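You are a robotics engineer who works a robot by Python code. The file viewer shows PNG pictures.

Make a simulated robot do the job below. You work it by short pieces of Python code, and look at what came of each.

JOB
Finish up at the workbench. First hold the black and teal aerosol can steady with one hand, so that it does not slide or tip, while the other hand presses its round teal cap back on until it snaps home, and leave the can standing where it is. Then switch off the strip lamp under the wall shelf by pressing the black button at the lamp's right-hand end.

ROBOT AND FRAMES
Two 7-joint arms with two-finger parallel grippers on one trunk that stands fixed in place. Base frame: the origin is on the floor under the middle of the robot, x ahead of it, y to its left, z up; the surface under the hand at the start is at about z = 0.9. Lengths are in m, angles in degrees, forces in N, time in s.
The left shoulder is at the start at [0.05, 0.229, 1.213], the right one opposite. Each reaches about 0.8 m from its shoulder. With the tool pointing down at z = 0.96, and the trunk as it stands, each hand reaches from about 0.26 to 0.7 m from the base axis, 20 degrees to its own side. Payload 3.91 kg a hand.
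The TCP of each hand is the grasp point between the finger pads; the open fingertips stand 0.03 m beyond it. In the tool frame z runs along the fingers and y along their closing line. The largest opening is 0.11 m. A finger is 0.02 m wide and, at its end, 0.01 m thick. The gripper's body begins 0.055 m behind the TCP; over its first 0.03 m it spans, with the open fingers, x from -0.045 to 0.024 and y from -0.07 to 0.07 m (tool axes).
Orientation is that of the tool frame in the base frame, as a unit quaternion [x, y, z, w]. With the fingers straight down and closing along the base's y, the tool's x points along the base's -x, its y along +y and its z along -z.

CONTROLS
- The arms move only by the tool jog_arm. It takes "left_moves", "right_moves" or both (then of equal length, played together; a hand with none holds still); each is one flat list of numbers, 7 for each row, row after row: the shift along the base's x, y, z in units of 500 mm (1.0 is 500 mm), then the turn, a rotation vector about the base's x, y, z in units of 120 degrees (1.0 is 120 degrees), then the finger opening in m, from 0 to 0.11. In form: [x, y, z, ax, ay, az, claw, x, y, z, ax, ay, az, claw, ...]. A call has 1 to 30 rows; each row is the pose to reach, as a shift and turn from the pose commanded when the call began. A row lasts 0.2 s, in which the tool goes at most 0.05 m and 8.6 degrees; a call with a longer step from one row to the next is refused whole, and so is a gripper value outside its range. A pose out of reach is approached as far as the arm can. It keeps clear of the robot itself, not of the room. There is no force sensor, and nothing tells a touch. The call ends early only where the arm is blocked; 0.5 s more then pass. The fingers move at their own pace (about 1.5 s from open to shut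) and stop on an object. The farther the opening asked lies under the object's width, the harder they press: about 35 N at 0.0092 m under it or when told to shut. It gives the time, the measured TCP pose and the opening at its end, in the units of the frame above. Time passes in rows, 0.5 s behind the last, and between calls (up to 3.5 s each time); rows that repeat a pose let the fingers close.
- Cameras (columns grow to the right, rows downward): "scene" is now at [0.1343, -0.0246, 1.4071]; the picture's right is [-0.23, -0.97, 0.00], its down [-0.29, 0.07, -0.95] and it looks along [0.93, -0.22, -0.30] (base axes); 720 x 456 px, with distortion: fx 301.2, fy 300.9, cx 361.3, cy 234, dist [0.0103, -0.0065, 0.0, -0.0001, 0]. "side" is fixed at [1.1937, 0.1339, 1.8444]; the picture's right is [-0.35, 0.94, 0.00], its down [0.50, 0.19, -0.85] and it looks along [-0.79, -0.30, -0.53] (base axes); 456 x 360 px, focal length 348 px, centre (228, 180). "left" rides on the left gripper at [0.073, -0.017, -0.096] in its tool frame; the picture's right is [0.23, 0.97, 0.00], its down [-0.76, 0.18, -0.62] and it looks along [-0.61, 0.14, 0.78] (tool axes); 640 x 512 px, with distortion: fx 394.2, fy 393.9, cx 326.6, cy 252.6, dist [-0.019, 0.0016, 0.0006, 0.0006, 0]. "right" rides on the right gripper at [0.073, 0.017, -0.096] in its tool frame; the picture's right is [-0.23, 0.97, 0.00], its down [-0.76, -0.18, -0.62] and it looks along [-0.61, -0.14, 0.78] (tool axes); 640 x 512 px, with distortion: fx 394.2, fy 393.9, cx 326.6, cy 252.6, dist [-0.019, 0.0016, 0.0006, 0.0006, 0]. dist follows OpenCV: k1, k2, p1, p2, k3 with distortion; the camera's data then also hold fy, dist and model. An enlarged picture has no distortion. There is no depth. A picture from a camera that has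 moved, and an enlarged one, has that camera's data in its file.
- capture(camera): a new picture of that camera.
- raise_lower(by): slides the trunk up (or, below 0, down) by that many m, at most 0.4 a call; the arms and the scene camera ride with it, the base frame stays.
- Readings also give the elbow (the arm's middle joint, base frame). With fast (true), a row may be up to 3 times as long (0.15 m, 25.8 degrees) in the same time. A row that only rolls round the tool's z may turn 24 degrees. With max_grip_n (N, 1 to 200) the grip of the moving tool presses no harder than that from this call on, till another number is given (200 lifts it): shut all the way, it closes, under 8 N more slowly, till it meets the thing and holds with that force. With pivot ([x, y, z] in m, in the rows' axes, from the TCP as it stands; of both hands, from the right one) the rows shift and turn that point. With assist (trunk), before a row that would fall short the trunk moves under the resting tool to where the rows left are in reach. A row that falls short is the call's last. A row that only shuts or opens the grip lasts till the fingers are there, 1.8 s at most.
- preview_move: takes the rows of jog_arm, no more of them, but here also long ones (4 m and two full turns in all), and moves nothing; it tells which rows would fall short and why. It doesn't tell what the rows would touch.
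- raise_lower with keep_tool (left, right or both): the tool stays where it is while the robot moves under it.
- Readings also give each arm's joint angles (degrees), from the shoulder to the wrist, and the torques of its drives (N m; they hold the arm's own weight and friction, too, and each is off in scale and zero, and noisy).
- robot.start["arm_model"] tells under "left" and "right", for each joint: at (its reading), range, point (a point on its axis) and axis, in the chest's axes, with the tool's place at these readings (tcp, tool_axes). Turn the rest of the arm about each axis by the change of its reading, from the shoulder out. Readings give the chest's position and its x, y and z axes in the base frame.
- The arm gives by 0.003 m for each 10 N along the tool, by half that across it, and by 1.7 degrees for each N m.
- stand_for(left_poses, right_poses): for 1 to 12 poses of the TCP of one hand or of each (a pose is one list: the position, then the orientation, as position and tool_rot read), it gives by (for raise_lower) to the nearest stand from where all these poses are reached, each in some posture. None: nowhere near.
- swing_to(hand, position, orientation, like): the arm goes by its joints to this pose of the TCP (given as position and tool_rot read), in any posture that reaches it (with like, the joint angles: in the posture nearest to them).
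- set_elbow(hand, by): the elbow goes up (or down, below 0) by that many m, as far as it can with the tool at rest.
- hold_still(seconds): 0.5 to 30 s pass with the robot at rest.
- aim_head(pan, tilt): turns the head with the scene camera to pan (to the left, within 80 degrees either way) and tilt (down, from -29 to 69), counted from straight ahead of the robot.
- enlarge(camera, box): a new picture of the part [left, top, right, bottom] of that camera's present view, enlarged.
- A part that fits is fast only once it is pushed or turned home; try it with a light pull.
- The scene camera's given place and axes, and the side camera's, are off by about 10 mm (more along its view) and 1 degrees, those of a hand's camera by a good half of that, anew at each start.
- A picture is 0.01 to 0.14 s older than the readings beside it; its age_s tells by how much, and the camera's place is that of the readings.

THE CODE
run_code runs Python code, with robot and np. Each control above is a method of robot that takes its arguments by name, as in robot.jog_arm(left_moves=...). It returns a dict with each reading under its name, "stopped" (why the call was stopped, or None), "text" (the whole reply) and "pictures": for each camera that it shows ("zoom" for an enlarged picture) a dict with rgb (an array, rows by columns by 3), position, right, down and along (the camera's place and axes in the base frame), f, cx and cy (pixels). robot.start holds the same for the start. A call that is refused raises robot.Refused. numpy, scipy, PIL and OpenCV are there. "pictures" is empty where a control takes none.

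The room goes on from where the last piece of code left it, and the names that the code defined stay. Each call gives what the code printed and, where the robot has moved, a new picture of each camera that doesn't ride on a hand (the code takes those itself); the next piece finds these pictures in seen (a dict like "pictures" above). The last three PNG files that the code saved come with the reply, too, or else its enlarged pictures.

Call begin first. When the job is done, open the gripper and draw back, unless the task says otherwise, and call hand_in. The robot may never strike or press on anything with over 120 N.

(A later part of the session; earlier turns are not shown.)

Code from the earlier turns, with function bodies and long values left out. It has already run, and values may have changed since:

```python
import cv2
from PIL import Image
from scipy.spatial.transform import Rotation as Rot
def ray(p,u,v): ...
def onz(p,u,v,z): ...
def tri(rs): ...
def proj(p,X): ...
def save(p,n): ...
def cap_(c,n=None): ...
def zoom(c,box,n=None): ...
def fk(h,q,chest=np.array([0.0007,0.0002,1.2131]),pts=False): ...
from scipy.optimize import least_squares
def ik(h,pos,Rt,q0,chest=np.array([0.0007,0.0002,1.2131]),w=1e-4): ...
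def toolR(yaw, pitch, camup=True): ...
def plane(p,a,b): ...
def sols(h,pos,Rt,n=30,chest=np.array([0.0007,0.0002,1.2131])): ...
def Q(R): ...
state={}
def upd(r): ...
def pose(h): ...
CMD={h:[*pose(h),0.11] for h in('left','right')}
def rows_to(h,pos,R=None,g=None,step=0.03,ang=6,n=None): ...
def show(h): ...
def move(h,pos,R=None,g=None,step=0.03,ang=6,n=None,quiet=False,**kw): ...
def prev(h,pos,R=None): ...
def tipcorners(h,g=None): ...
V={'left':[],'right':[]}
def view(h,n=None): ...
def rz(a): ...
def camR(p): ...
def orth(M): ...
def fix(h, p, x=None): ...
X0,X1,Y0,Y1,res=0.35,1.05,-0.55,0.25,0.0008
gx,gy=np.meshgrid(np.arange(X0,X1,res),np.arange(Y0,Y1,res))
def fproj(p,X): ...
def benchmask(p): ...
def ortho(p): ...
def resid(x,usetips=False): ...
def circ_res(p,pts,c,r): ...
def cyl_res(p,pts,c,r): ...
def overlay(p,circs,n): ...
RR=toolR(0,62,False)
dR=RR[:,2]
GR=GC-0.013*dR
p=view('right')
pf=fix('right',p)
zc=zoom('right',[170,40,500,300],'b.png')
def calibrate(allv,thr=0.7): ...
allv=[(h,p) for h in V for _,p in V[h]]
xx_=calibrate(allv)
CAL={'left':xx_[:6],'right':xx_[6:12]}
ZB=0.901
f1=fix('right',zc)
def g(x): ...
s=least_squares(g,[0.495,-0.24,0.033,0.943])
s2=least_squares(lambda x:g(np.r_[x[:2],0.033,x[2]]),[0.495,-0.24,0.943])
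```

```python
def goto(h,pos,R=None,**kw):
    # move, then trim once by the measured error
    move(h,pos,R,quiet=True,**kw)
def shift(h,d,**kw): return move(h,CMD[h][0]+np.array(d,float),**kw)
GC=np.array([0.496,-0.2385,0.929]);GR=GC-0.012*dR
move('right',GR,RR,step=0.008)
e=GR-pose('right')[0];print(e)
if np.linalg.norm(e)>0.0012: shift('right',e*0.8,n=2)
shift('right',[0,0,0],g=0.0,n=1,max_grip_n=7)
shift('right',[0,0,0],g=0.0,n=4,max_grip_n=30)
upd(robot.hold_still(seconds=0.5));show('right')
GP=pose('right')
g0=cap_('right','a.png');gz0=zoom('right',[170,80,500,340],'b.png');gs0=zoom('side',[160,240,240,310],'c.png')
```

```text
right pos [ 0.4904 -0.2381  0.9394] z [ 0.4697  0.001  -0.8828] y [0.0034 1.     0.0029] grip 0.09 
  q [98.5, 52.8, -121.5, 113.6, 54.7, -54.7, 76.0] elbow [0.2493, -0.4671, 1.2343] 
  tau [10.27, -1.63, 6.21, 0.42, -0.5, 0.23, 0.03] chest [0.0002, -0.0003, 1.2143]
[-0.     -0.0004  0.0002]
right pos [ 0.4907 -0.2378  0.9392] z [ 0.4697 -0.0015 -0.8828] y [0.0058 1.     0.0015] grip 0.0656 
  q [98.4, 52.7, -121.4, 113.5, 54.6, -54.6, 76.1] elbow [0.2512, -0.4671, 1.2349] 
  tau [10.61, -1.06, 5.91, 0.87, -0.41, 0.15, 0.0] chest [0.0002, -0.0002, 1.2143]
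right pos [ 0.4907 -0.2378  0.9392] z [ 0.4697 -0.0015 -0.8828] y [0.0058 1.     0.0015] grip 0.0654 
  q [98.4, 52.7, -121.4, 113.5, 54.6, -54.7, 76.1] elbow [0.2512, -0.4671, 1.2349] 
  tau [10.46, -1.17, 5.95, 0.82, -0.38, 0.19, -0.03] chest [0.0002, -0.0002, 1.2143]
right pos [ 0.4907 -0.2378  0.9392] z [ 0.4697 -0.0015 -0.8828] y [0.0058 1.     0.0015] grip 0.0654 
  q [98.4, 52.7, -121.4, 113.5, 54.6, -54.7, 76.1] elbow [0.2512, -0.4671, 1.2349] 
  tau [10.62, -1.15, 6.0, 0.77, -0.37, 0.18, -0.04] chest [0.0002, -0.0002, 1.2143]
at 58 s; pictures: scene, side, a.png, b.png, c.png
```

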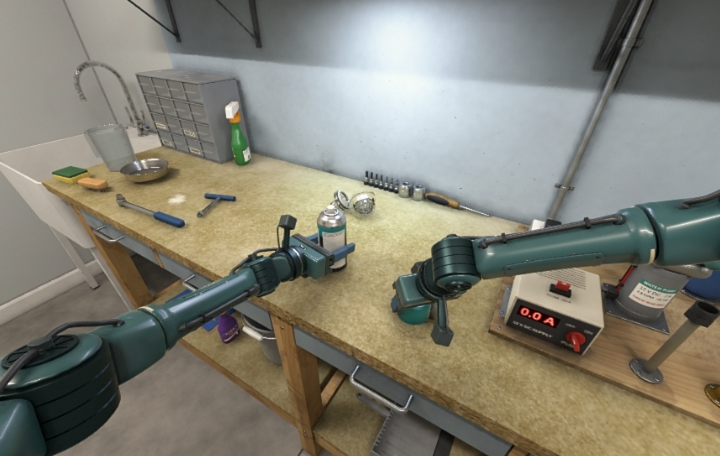

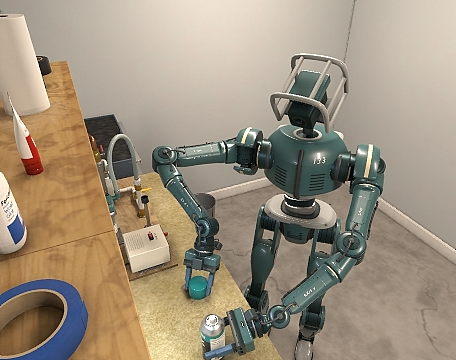

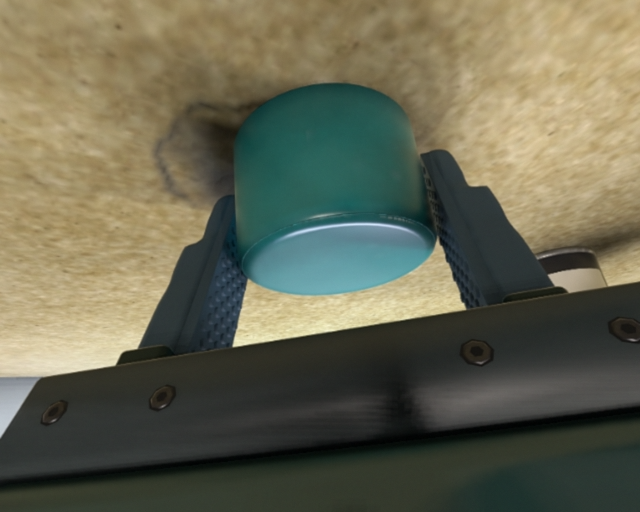

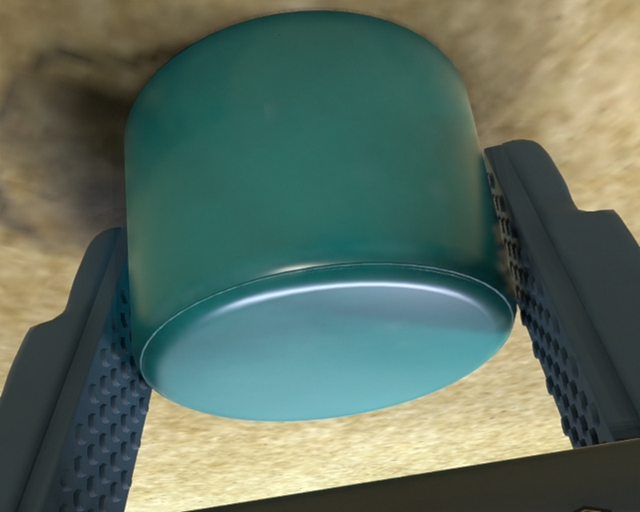

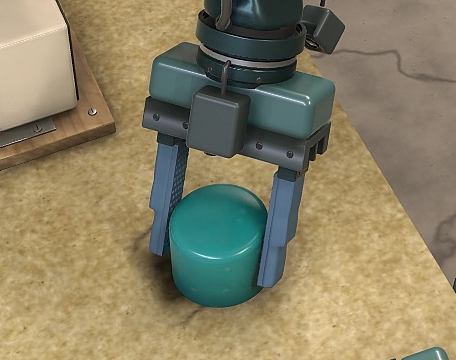

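```python
f1=fix('right',gz0)
def g(x):
    top=np.r_[x[:2],x[3]];bot=np.r_[x[:2],ZB]
    return np.r_[circ_res(f1,[(160,69),(230,25),(315,10),(385,22),(435,52)],bot,x[2])*0.5,cyl_res(f1,[(125,160),(128,260),(480,140),(499,240)],x,x[2]),
      circ_res(f1,[(200,303),(280,273),(370,263),(440,269)],top,x[2])*0.3]
s=least_squares(g,[0.495,-0.24,0.033,0.943]);print('cap',s.x,s.fun)
s2=least_squares(lambda x:g(np.r_[x[:2],0.033,x[2]]),[0.495,-0.24,0.943]);print('cap',s2.x,s2.fun)
capT=GP[1].T@(np.r_[s.x[:2],ZB]-GP[0]);upT=GP[1].T@np.array([0,0,1.]);print(capT,upT)
shift('right',[0,0,0.03],step=0.01,quiet=True)
shift('right',[0.02,0,0.13],step=0.025)
RP=rz(42)@CMD['right'][1]
def tcp_for(bottom,R): return np.array(bottom)-R@capT
CANXY=np.array([0.6765,-0.1097])
move('right',tcp_for(np.r_[CANXY-0.07*np.array([0.743,0.669]),1.085],RP),RP,step=0.02,ang=4)
show('left')
h1=cap_('right','a.png');zoom('scene',[260,130,460,290],'b.png');
```

```text
cap [ 0.4953 -0.2373  0.0321  0.9458] [-0.0001  0.0001  0.0001 -0.0001 -0.0003  0.     -0.      0.0006 -0.0005
 -0.0002  0.0001  0.0001 -0.0001]
cap [ 0.4969 -0.2375  0.9454] [ 0.0001  0.0004  0.0004  0.0002 -0.0002 -0.0004 -0.0005  0.0002 -0.001
 -0.0002  0.0002  0.0001 -0.0001]
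[0.0139 0.0005 0.0359] [-0.4697  0.0015 -0.8828]
right pos [ 0.5105 -0.2374  1.0997] z [ 0.468   0.001  -0.8837] y [0.0034 1.     0.0029] grip 0.0654 
  q [116.8, 53.8, -113.0, 111.7, 80.1, -68.2, 60.2] elbow [0.2292, -0.4683, 1.2933] 
  tau [10.58, -3.18, 6.37, -0.74, -0.51, 0.26, 0.02] chest [0.0005, -0.0006, 1.2131]
right pos [ 0.6215 -0.1584  1.1235] z [ 0.3478  0.3171 -0.8823] y [-0.6717  0.7408  0.0015] grip 0.0654 
  q [105.4, 34.6, -100.9, 73.8, 104.8, -63.6, -4.4] elbow [0.3105, -0.3872, 1.2808] 
  tau [14.69, -0.55, 6.47, -0.41, -0.09, 0.58, 0.05] chest [-0.0004, -0.0004, 1.2117]
left pos [ 0.6761 -0.1095  0.9611] z [ 0.5655 -0.8059 -0.1752] y [-0.8187 -0.5742 -0.001 ] grip 0.065 
  q [68.4, -0.6, -93.4, 35.8, 17.7, 18.0, -122.5] elbow [0.3365, 0.208, 1.0963] 
  tau [16.44, -2.17, 4.14, 0.67, 0.21, 0.57, -0.08] chest [-0.0004, -0.0004, 1.2117]
at 63 s; pictures: scene, side, a.png, b.png
```

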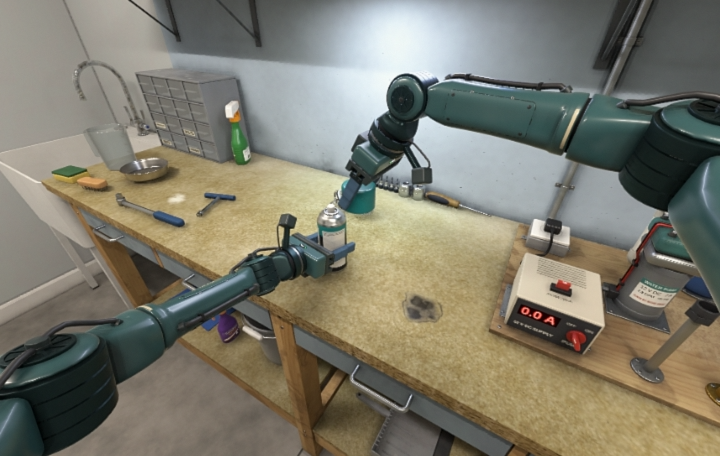

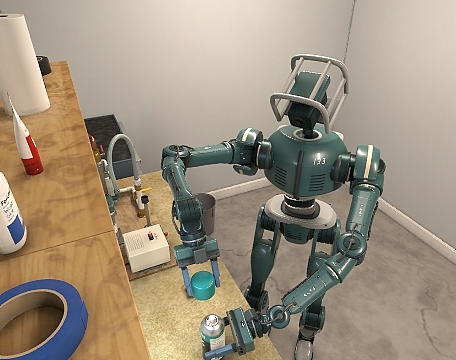

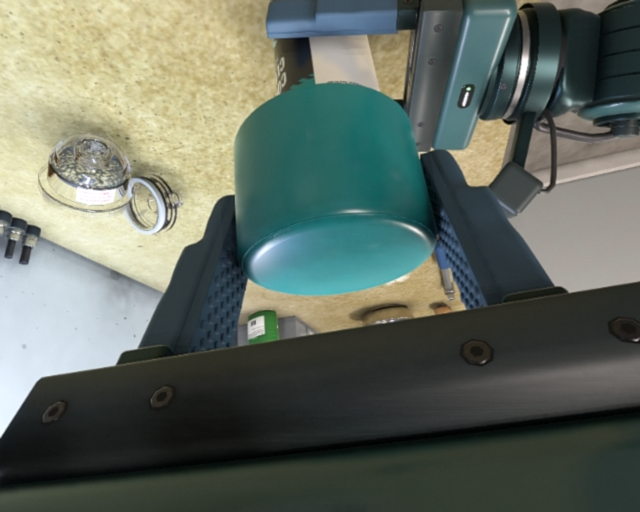

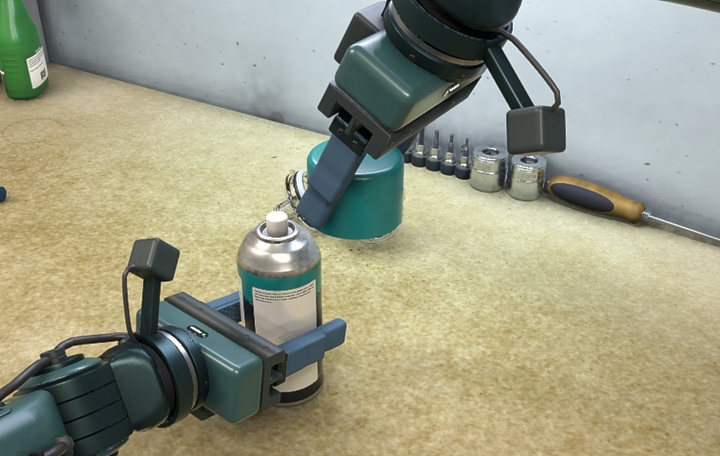

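```python
move('right',tcp_for(np.r_[CANXY,1.085],RP),RP,step=0.012,quiet=True)
move('right',tcp_for(np.r_[CANXY,1.072],RP),RP,step=0.006)
upd(robot.hold_still(seconds=0.5))
def capnow():
    p,R=pose('right');return p+R@capT,R@upT
print(capnow())
s1=zoom('scene',[285,170,385,260],'a.png');s2=zoom('side',[178,285,254,360],'b.png');h1=cap_('right','c.png')
```

```text
right pos [ 0.6723 -0.1132  1.1103] z [ 0.3495  0.313  -0.8831] y [-0.6692  0.7431 -0.0015] grip 0.0654 
  q [100.8, 20.1, -99.7, 53.4, 106.7, -63.7, -10.6] elbow [0.342, -0.3176, 1.2655] 
  tau [16.26, -0.87, 5.39, -1.01, 0.01, 0.48, -0.02] chest [0.0004, -0.0005, 1.2153]
(array([ 0.6755, -0.1098,  1.0721]), array([-0.0015,  0.0026,  1.    ]))
at 66 s; pictures: scene, side, a.png, b.png, c.png
```

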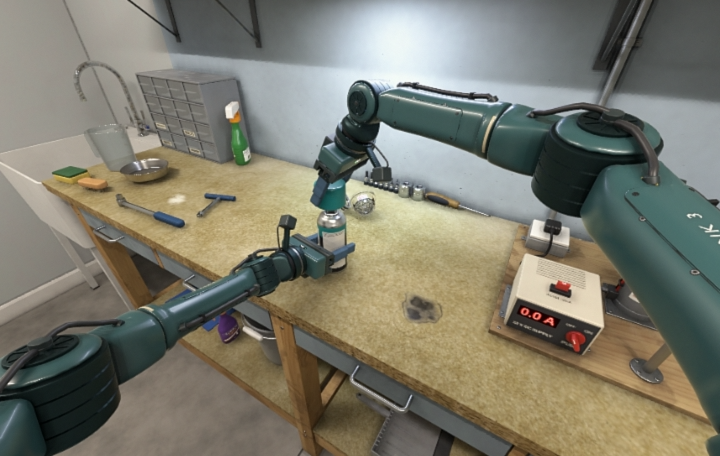

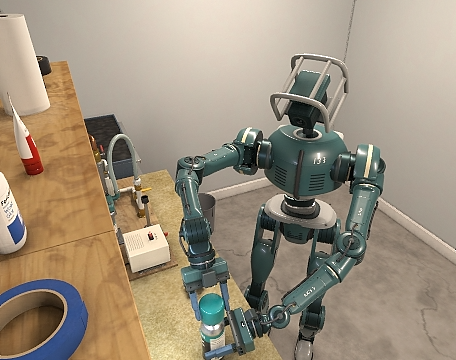

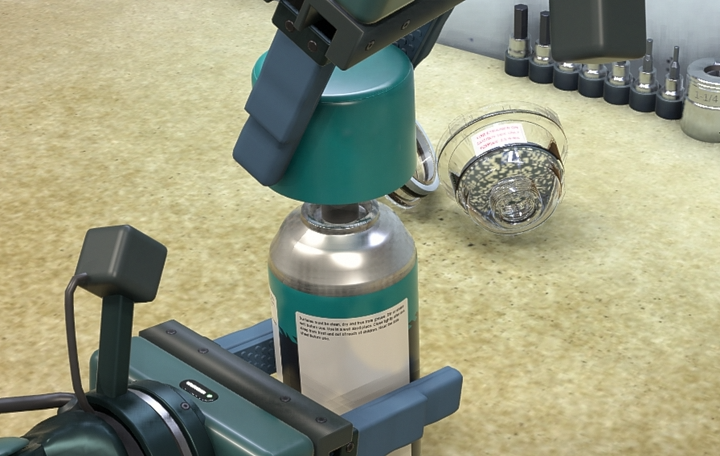

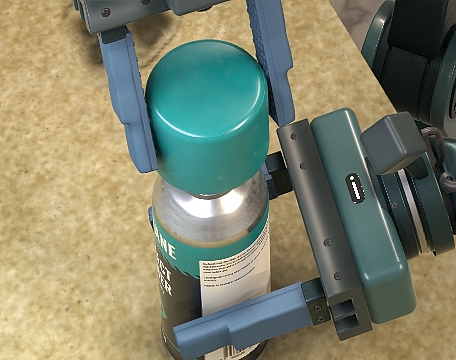

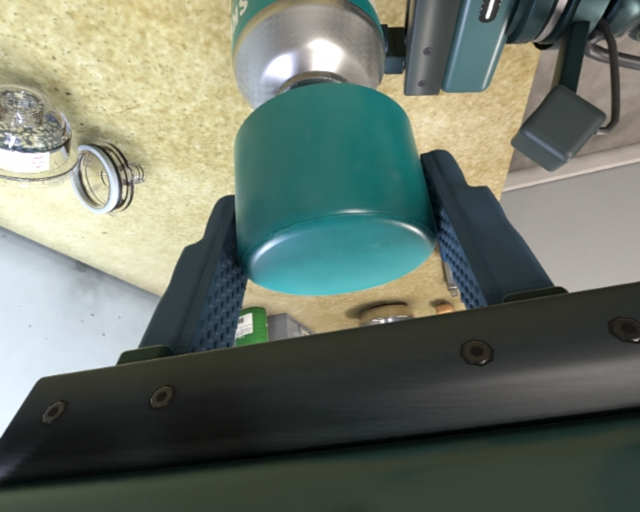

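```python
shift('right',[0.0005,0,-0.018],step=0.005)
upd(robot.hold_still(seconds=0.5));print(capnow())
s1=zoom('scene',[292,178,372,250]);s2=zoom('side',[178,290,248,350]);h1=zoom('right',[190,0,460,216])
def big(p,n,k=2): 
    im=Image.fromarray(np.asarray(p['rgb']).astype(np.uint8));im.resize((im.width*k,im.height*k),Image.BICUBIC).save(n)
big(s1,'a.png');big(s2,'b.png');big(h1,'c.png')
```

```text
right pos [ 0.6736 -0.113   1.0929] z [ 0.3495  0.313  -0.8831] y [-0.6692  0.7431 -0.0015] grip 0.0654 
  q [99.0, 20.5, -99.8, 53.9, 105.7, -62.1, -10.6] elbow [0.3413, -0.3187, 1.2589] 
  tau [16.04, -0.37, 5.53, -1.0, -0.05, 0.55, -0.01] chest [0.0004, -0.0005, 1.2153]
(array([ 0.6768, -0.1098,  1.0545]), array([-0.0015,  0.0026,  1.    ]))
at 68 s; pictures: scene, side, a.png, b.png, c.png
```

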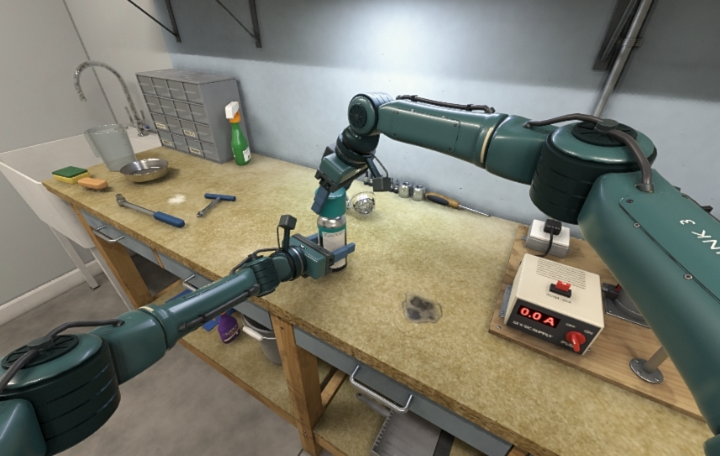

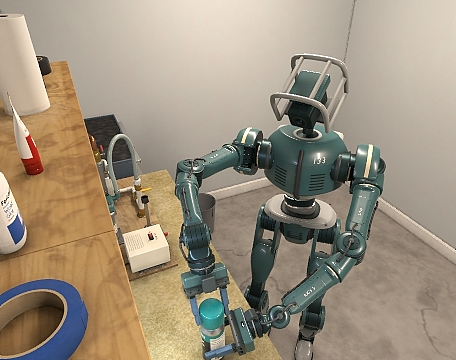

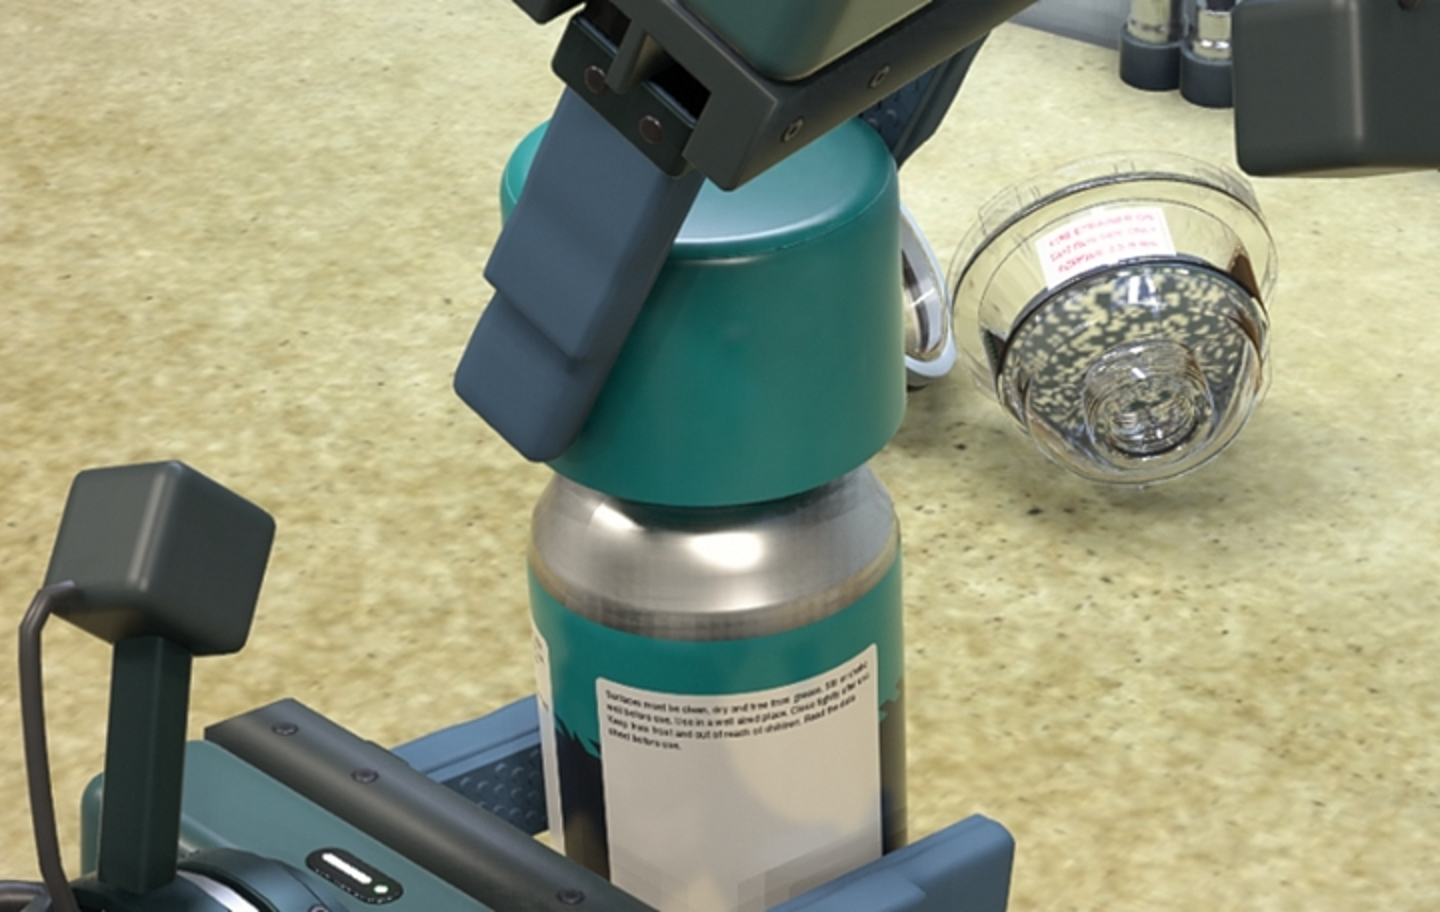

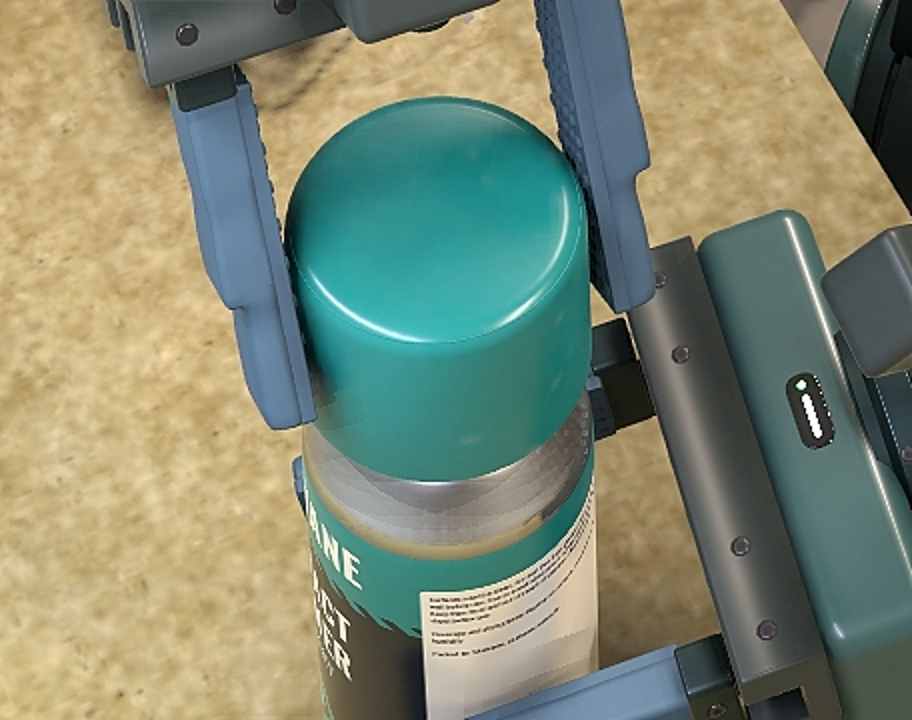

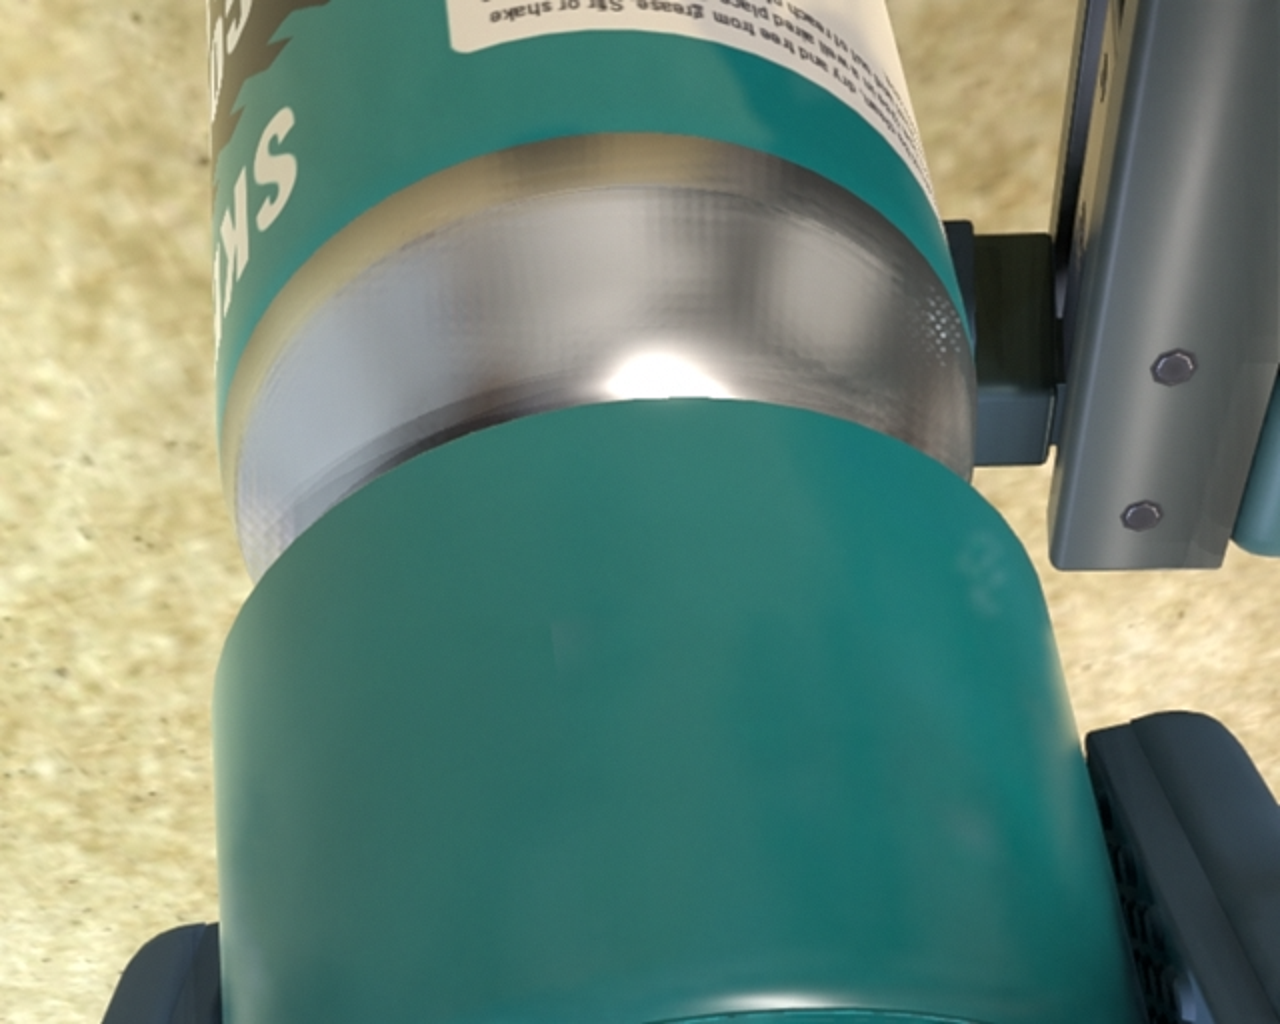

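```python
def az(p,pts,k=2):
    o=[]
    for u,v in pts:
        _,d=ray(p,(u+0.5)/k-0.5,(v+0.5)/k-0.5);o.append(np.arctan2(d[1],d[0]))
    return np.array(o)
A=[];B=[]
for nm,p,cl,cr,kl,kr in (('scene',s1,[(500,200)],[(899,200),(903,300),(906,390)],[(529,580),(537,690)],[(903,570),(906,700),(908,830)]),
   ('side',s2,[(286,250)],[(588,240),(591,350)],[(304,480),(313,600),(322,700)],[(595,480),(597,560),(599,660)]),
   ('hand',fix('right',h1),[(215,720),(218,900)],[(1056,630),(1083,740)],[(207,20),(212,200),(216,400)],[(892,20),(940,200)])):
    D=np.linalg.norm(np.array(p['position'])[:2]-CANXY)
    a=[az(p,x) for x in (cl,cr,kl,kr)]
    print(nm,[np.round((x-np.mean(np.r_[a[2].mean(),a[3].mean()]))*D*1000,2) for x in a])
    m=[x.mean() for x in a];c=(m[2]+m[3])/2
    off=((m[0]+m[1])/2-c)*D;print('  off',off,'r cap',D*np.sin(abs(m[0]-m[1])/2),'r can',D*np.sin(abs(m[2]-m[3])/2),'n',[-np.sin(c),np.cos(c)])
    A.append([-np.sin(c),np.cos(c)]);B.append(off)
e=np.linalg.lstsq(np.array(A),np.array(B),rcond=None)[0];print('cap - can',e,np.array(A)@e-B)
hp=fix('right',h1)
for nm,pts in (('label edge',[(400,189),(640,132),(800,162)]),('shoulder',[(420,228),(640,186),(800,215)]),('cap rim',[(400,465),(680,398),(880,433)])):
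    s=least_squares(lambda z:circ_res(hp,[(u/2,v/2) for u,v in pts],np.r_[CANXY,z],0.0322),[1.03]);print(nm,s.x,s.fun)
```

```text
scene [array([30.31]), array([-33.76, -33.88, -33.9 ]), array([31.8 , 32.33]), array([-32.38, -32.13, -31.69])]
  off -0.0017679269884305032 r cap 0.032059482828897715 r can 0.032046273769160784 n [np.float64(0.1428167720333784), np.float64(0.9897491447967843)]
side [array([32.87]), array([-30.81, -31.23]), array([32.42, 32.25, 31.76]), array([-31.86, -32.15, -32.42])]
  off 0.0009241681816541258 r cap 0.031928832552163 r can 0.032125756326130336 n [np.float64(0.41530983998769944), np.float64(-0.9096800189129095)]
hand [array([-33.3 , -33.35]), array([33.04, 32.92]), array([-32.73, -32.64, -32.68]), array([32.63, 32.74])]
  off -0.0001716679193488763 r cap 0.03271994873932285 r can 0.03226933941947531 n [np.float64(-0.5748287555115574), np.float64(0.8182737328284674)]
cap - can [-0.0017 -0.0016] [-0.     -0.0002 -0.0001]
label edge [1.0277] [-0.0014  0.0002  0.0015]
shoulder [1.0331] [-0.0009  0.0001  0.0011]
cap rim [1.0532] [-0.0014  0.0002  0.0016]
at 68 s; pictures: none, as the robot has not moved
```

```python
shift('right',[0.0017,0.0016,0],n=2,quiet=True)
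def rep():
    c,u=capnow();print('cmd z %.4f'%(CMD['right'][0]+CMD['right'][1]@capT)[2],'cap',c,'up',u[:2],'grip',state['right_grip_width'],'tau',state['right_joint torques'],'| L',state['left_position'],state['left_joint torques'][:2])
rep()
for dz in (0.006,0.005,0.003,0.003):
    shift('right',[0,0,-dz],n=2,quiet=True);rep()
s1=zoom('scene',[292,182,372,254],'a.png');s2=zoom('side',[178,295,248,355]);h1=zoom('right',[190,0,460,216],'c.png');big(s2,'b.png')
```

```text
cmd z 1.0540 cap [ 0.6786 -0.1079  1.0534] up [-0.0015  0.0026] grip 0.0654 tau [16.27, -0.53, 5.8, -0.45, -0.01, 0.51, 0.04] | L [0.6762, -0.1096, 0.9611] [16.8, -1.79]
cmd z 1.0480 cap [ 0.6782 -0.1083  1.0472] up [-0.0008  0.0008] grip 0.0654 tau [16.33, -0.24, 5.63, -0.66, 0.1, 0.54, -0.04] | L [0.6762, -0.1096, 0.9611] [16.27, -1.9]
cmd z 1.0430 cap [ 0.6789 -0.1081  1.0438] up [-0.0015  0.0026] grip 0.0654 tau [16.39, -0.5, 5.47, -0.65, -0.03, 0.53, -0.02] | L [0.6762, -0.1096, 0.9611] [16.15, -1.91]
cmd z 1.0400 cap [ 0.6778 -0.1075  1.0408] up [-0.0008  0.0008] grip 0.0654 tau [16.86, -0.22, 5.28, -0.28, 0.0, 0.5, -0.01] | L [0.6762, -0.1096, 0.9611] [16.59, -1.96]
cmd z 1.0370 cap [ 0.6794 -0.108   1.0361] up [0.0003 0.0033] grip 0.0654 tau [15.94, 0.1, 5.81, 0.02, -0.04, 0.58, -0.03] | L [0.6762, -0.1096, 0.9611] [16.53, -1.69]
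at 72 s; pictures: scene, side, a.png, c.png, b.png
```

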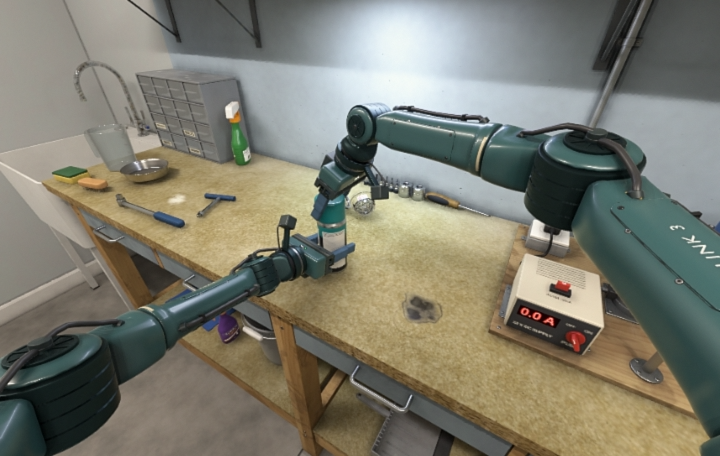

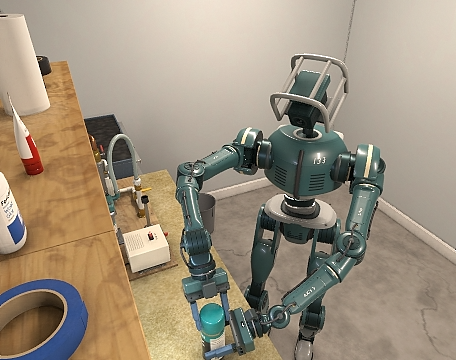

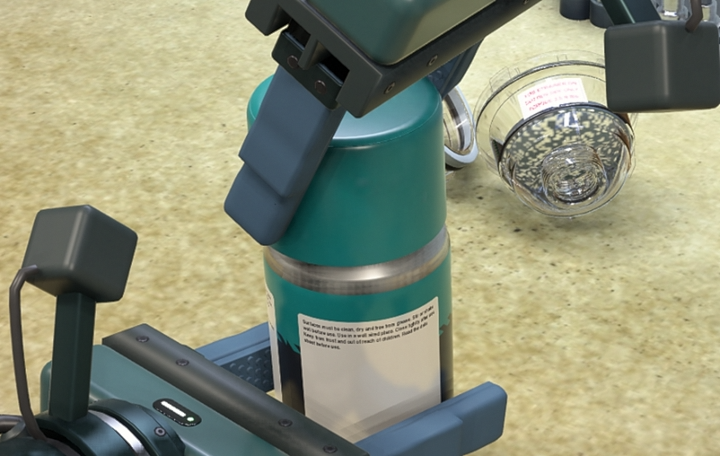

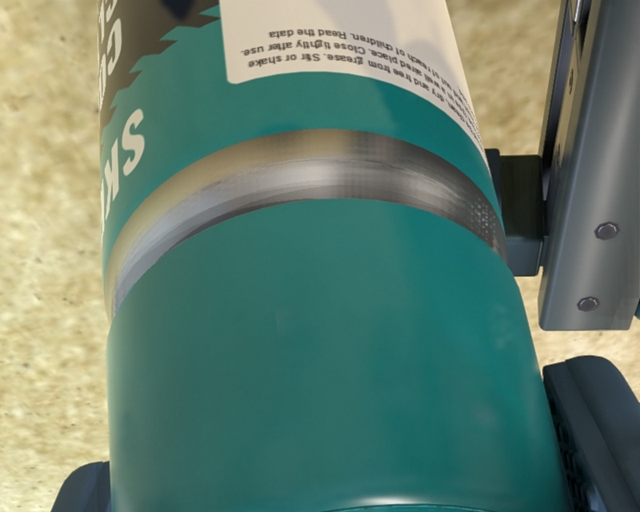

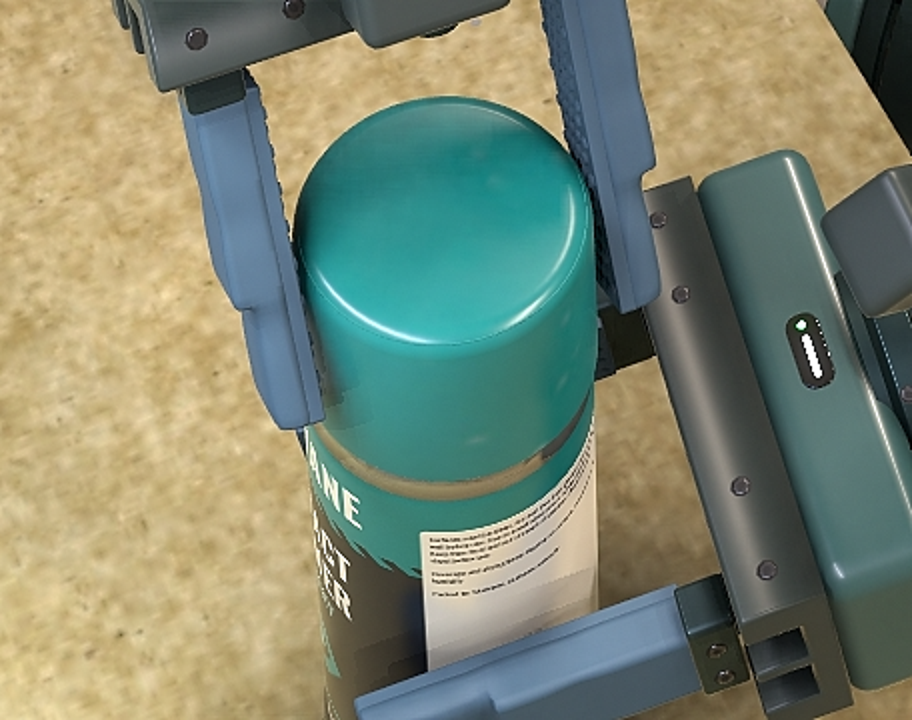

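```python
shift('right',[0,0,0],n=2,quiet=True,max_grip_n=40);rep()
strip=[]
for dz in (0.002,0.002,0.002,0.002):
    shift('right',[0,0,-dz],n=2,quiet=True);rep();strip.append(zoom('right',[190,20,460,236])['rgb'])
Image.fromarray(np.vstack([np.hstack(strip[:2]),np.hstack(strip[2:])]).astype(np.uint8)).save('a.png')
s1=zoom('scene',[292,182,372,254],'b.png')
```

```text
cmd z 1.0370 cap [ 0.6795 -0.108   1.036 ] up [0.0003 0.0033] grip 0.0654 tau [16.35, -0.58, 5.62, -0.54, 0.02, 0.53, 0.01] | L [0.6762, -0.1096, 0.9611] [16.42, -1.85]
cmd z 1.0350 cap [ 0.6789 -0.1077  1.0343] up [-0.0008  0.0008] grip 0.0654 tau [16.56, 0.09, 5.4, -0.31, 0.0, 0.58, 0.01] | L [0.6762, -0.1096, 0.9611] [16.6, -1.59]
cmd z 1.0330 cap [ 0.6779 -0.1087  1.0337] up [-0.0008  0.0008] grip 0.0654 tau [16.2, 0.18, 5.28, -0.17, 0.0, 0.55, 0.01] | L [0.6762, -0.1096, 0.9611] [16.41, -1.89]
cmd z 1.0310 cap [ 0.6781 -0.1079  1.0324] up [-0.0008  0.0008] grip 0.0654 tau [15.68, -0.19, 5.37, 0.19, -0.01, 0.57, 0.04] | L [0.6762, -0.1095, 0.9611] [16.55, -2.2]
cmd z 1.0290 cap [ 0.6785 -0.1091  1.0298] up [0.001  0.0015] grip 0.0654 tau [14.66, -1.8, 5.19, -0.23, 0.04, 0.67, 0.03] | L [0.6762, -0.1095, 0.9611] [16.76, -2.9]
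at 75 s; pictures: scene, side, a.png, b.png
```

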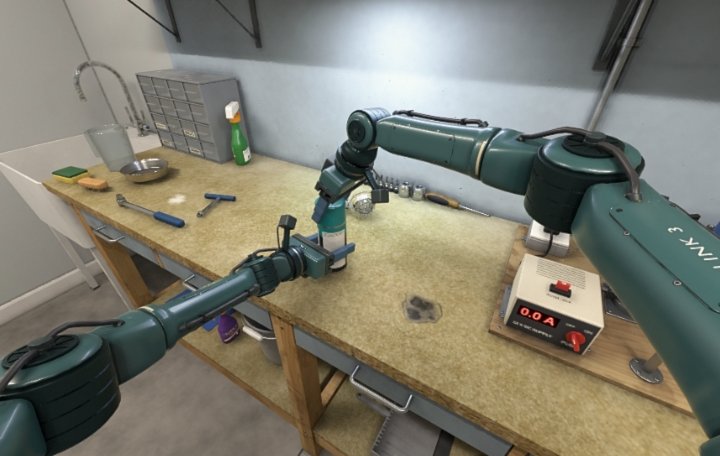

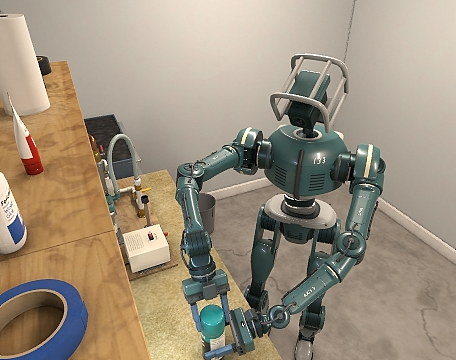

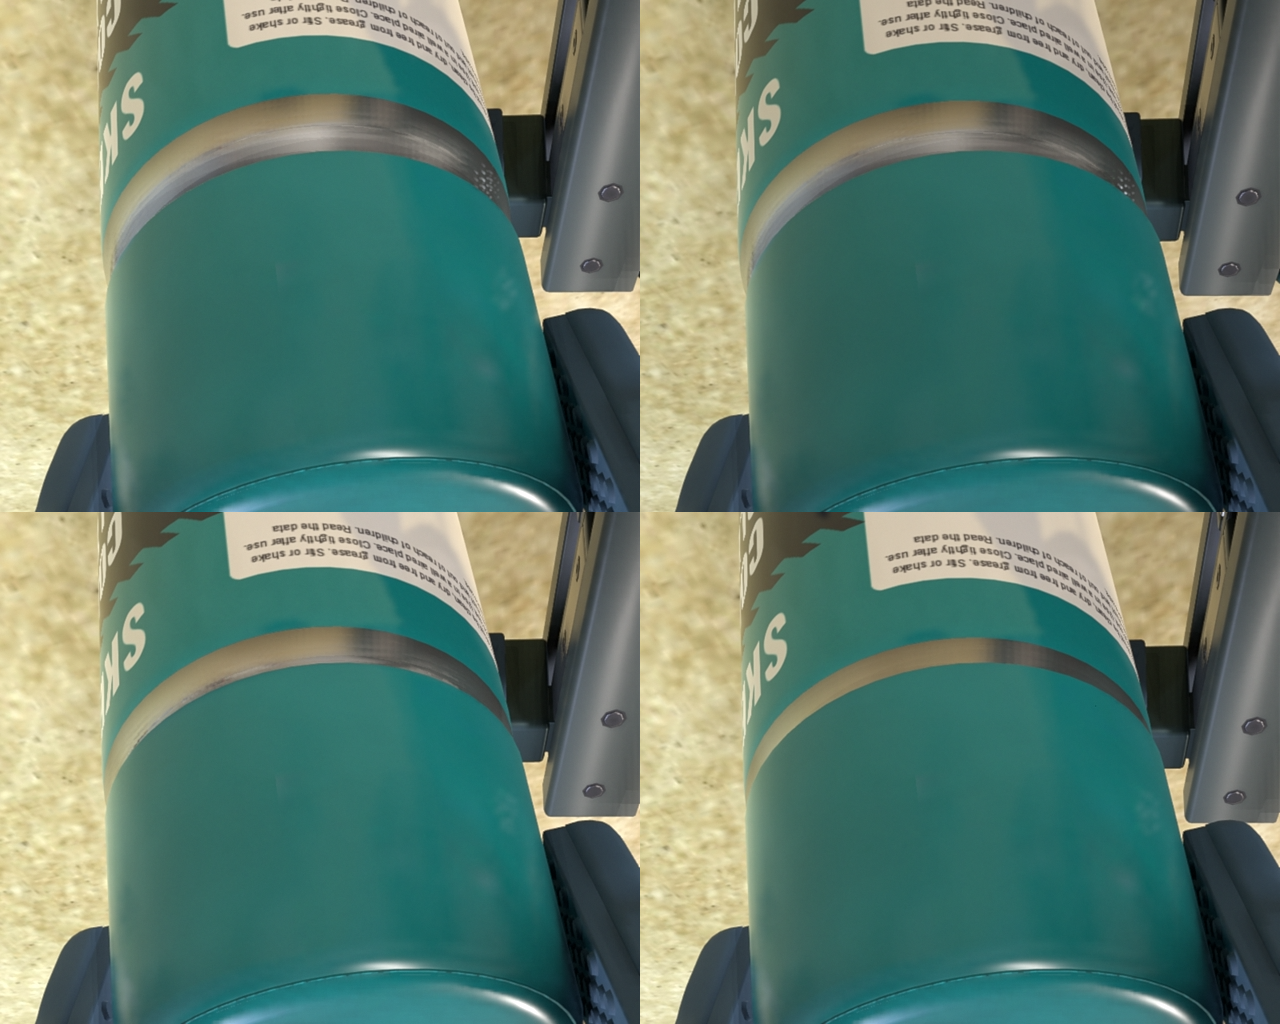

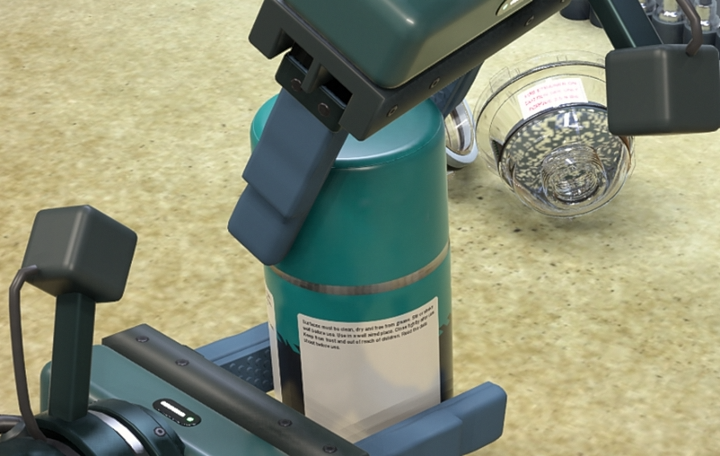

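```python
strip=[]
for dz in (0.002,0.002,0.002,0.002):
    shift('right',[0,0,-dz],n=2,quiet=True);rep();strip.append(zoom('right',[190,20,460,236])['rgb'])
Image.fromarray(np.vstack([np.hstack(strip[:2]),np.hstack(strip[2:])]).astype(np.uint8)).save('a.png')
s1=zoom('scene',[292,182,372,254],'b.png')
```

```text
cmd z 1.0270 cap [ 0.6784 -0.1091  1.0298] up [0.001  0.0015] grip 0.0654 tau [13.54, -1.54, 3.94, 0.31, 0.05, 0.52, 0.04] | L [0.6762, -0.1094, 0.9611] [16.68, -2.15]
cmd z 1.0250 cap [ 0.6785 -0.1091  1.0297] up [ 0.0017 -0.0003] grip 0.0654 tau [11.06, -1.46, 3.47, -0.37, -0.27, 0.54, -0.12] | L [0.6762, -0.1094, 0.9611] [17.14, -3.6]
cmd z 1.0230 cap [ 0.6785 -0.1091  1.0297] up [ 0.0017 -0.0003] grip 0.0654 tau [9.5, -1.67, 2.56, -0.1, -0.34, 0.37, -0.08] | L [0.6762, -0.1094, 0.9611] [16.76, -3.28]
cmd z 1.0210 cap [ 0.6784 -0.1091  1.0297] up [ 0.0017 -0.0003] grip 0.0654 tau [7.84, -1.01, 1.67, 0.69, -0.3, 0.44, 0.0] | L [0.6762, -0.1094, 0.9611] [17.42, -3.36]
at 77 s; pictures: scene, side, a.png, b.png
```

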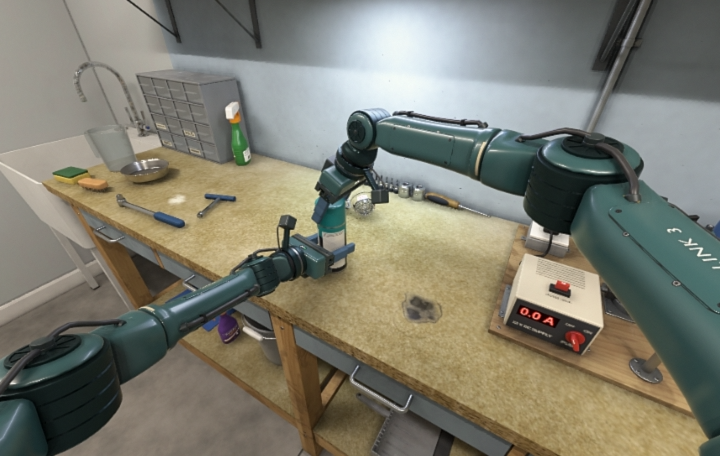

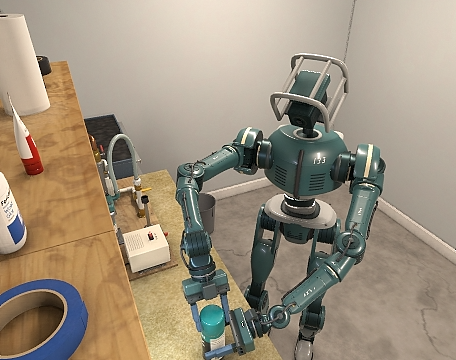

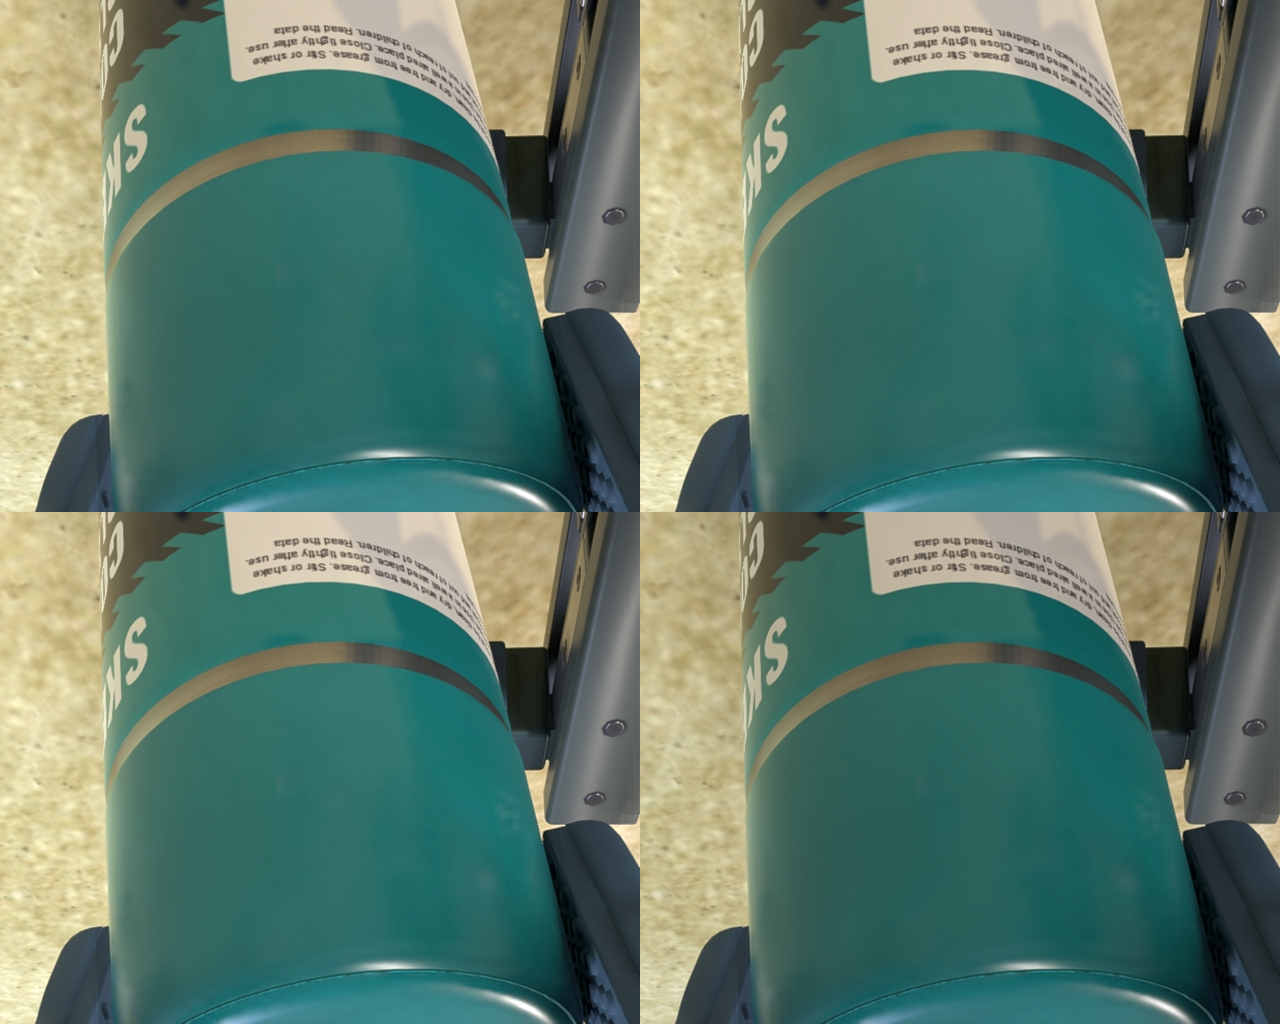

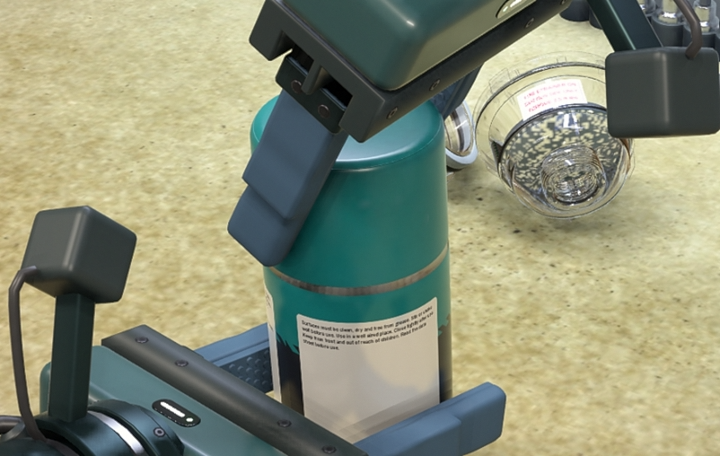

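```python
strip=[];z0=capnow()[0][2]
for k in range(6):
    r=shift('right',[0,0,-0.002],n=2,quiet=True);rep();strip.append(zoom('right',[190,20,460,236])['rgb'][60:320])
    if r['stopped'] or capnow()[0][2]<z0-0.0018: break
while len(strip)%2: strip.append(strip[-1])
Image.fromarray(np.vstack([np.hstack(strip[i:i+2]) for i in range(0,len(strip),2)]).astype(np.uint8)).save('a.png')
s1=zoom('scene',[292,182,372,254],'b.png')
```

```text
cmd z 1.0190 cap [ 0.6785 -0.109   1.0297] up [-0.0005 -0.0012] grip 0.0654 tau [6.06, -1.55, 0.95, 0.16, -0.39, 0.05, -0.04] | L [0.6762, -0.1093, 0.9611] [17.6, -3.81]
cmd z 1.0170 cap [ 0.6785 -0.109   1.0297] up [-0.004  -0.0031] grip 0.0654 tau [4.02, -0.66, -0.35, 0.95, -0.53, -0.2, 0.02] | L [0.6761, -0.1093, 0.9611] [17.33, -3.37]
cmd z 1.0150 cap [ 0.6786 -0.1088  1.0296] up [-0.0069 -0.0063] grip 0.0654 tau [1.52, -0.58, -1.31, 1.03, -0.57, -0.54, 0.02] | L [0.6761, -0.1093, 0.9611] [17.77, -3.98]
cmd z 1.0130 cap [ 0.6787 -0.1088  1.0296] up [-0.0069 -0.0063] grip 0.0654 tau [1.22, -1.12, -2.15, -0.09, -0.75, -0.41, -0.1] | L [0.6761, -0.1092, 0.9611] [17.92, -3.88]
cmd z 1.0110 cap [ 0.6788 -0.1087  1.0296] up [-0.0112 -0.0074] grip 0.0654 tau [-0.56, -0.89, -2.85, 0.9, -0.72, -0.79, 0.01] | L [0.6761, -0.1092, 0.9611] [17.84, -4.13]
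cmd z 1.0090 cap [ 0.6791 -0.1081  1.0296] up [-0.0155 -0.0137] grip 0.0654 tau [-1.51, -1.9, -4.13, 1.59, -0.66, -0.73, 0.06] | L [0.6767, -0.1092, 0.9628] [18.21, -3.55]
at 81 s; pictures: scene, side, a.png, b.png
```

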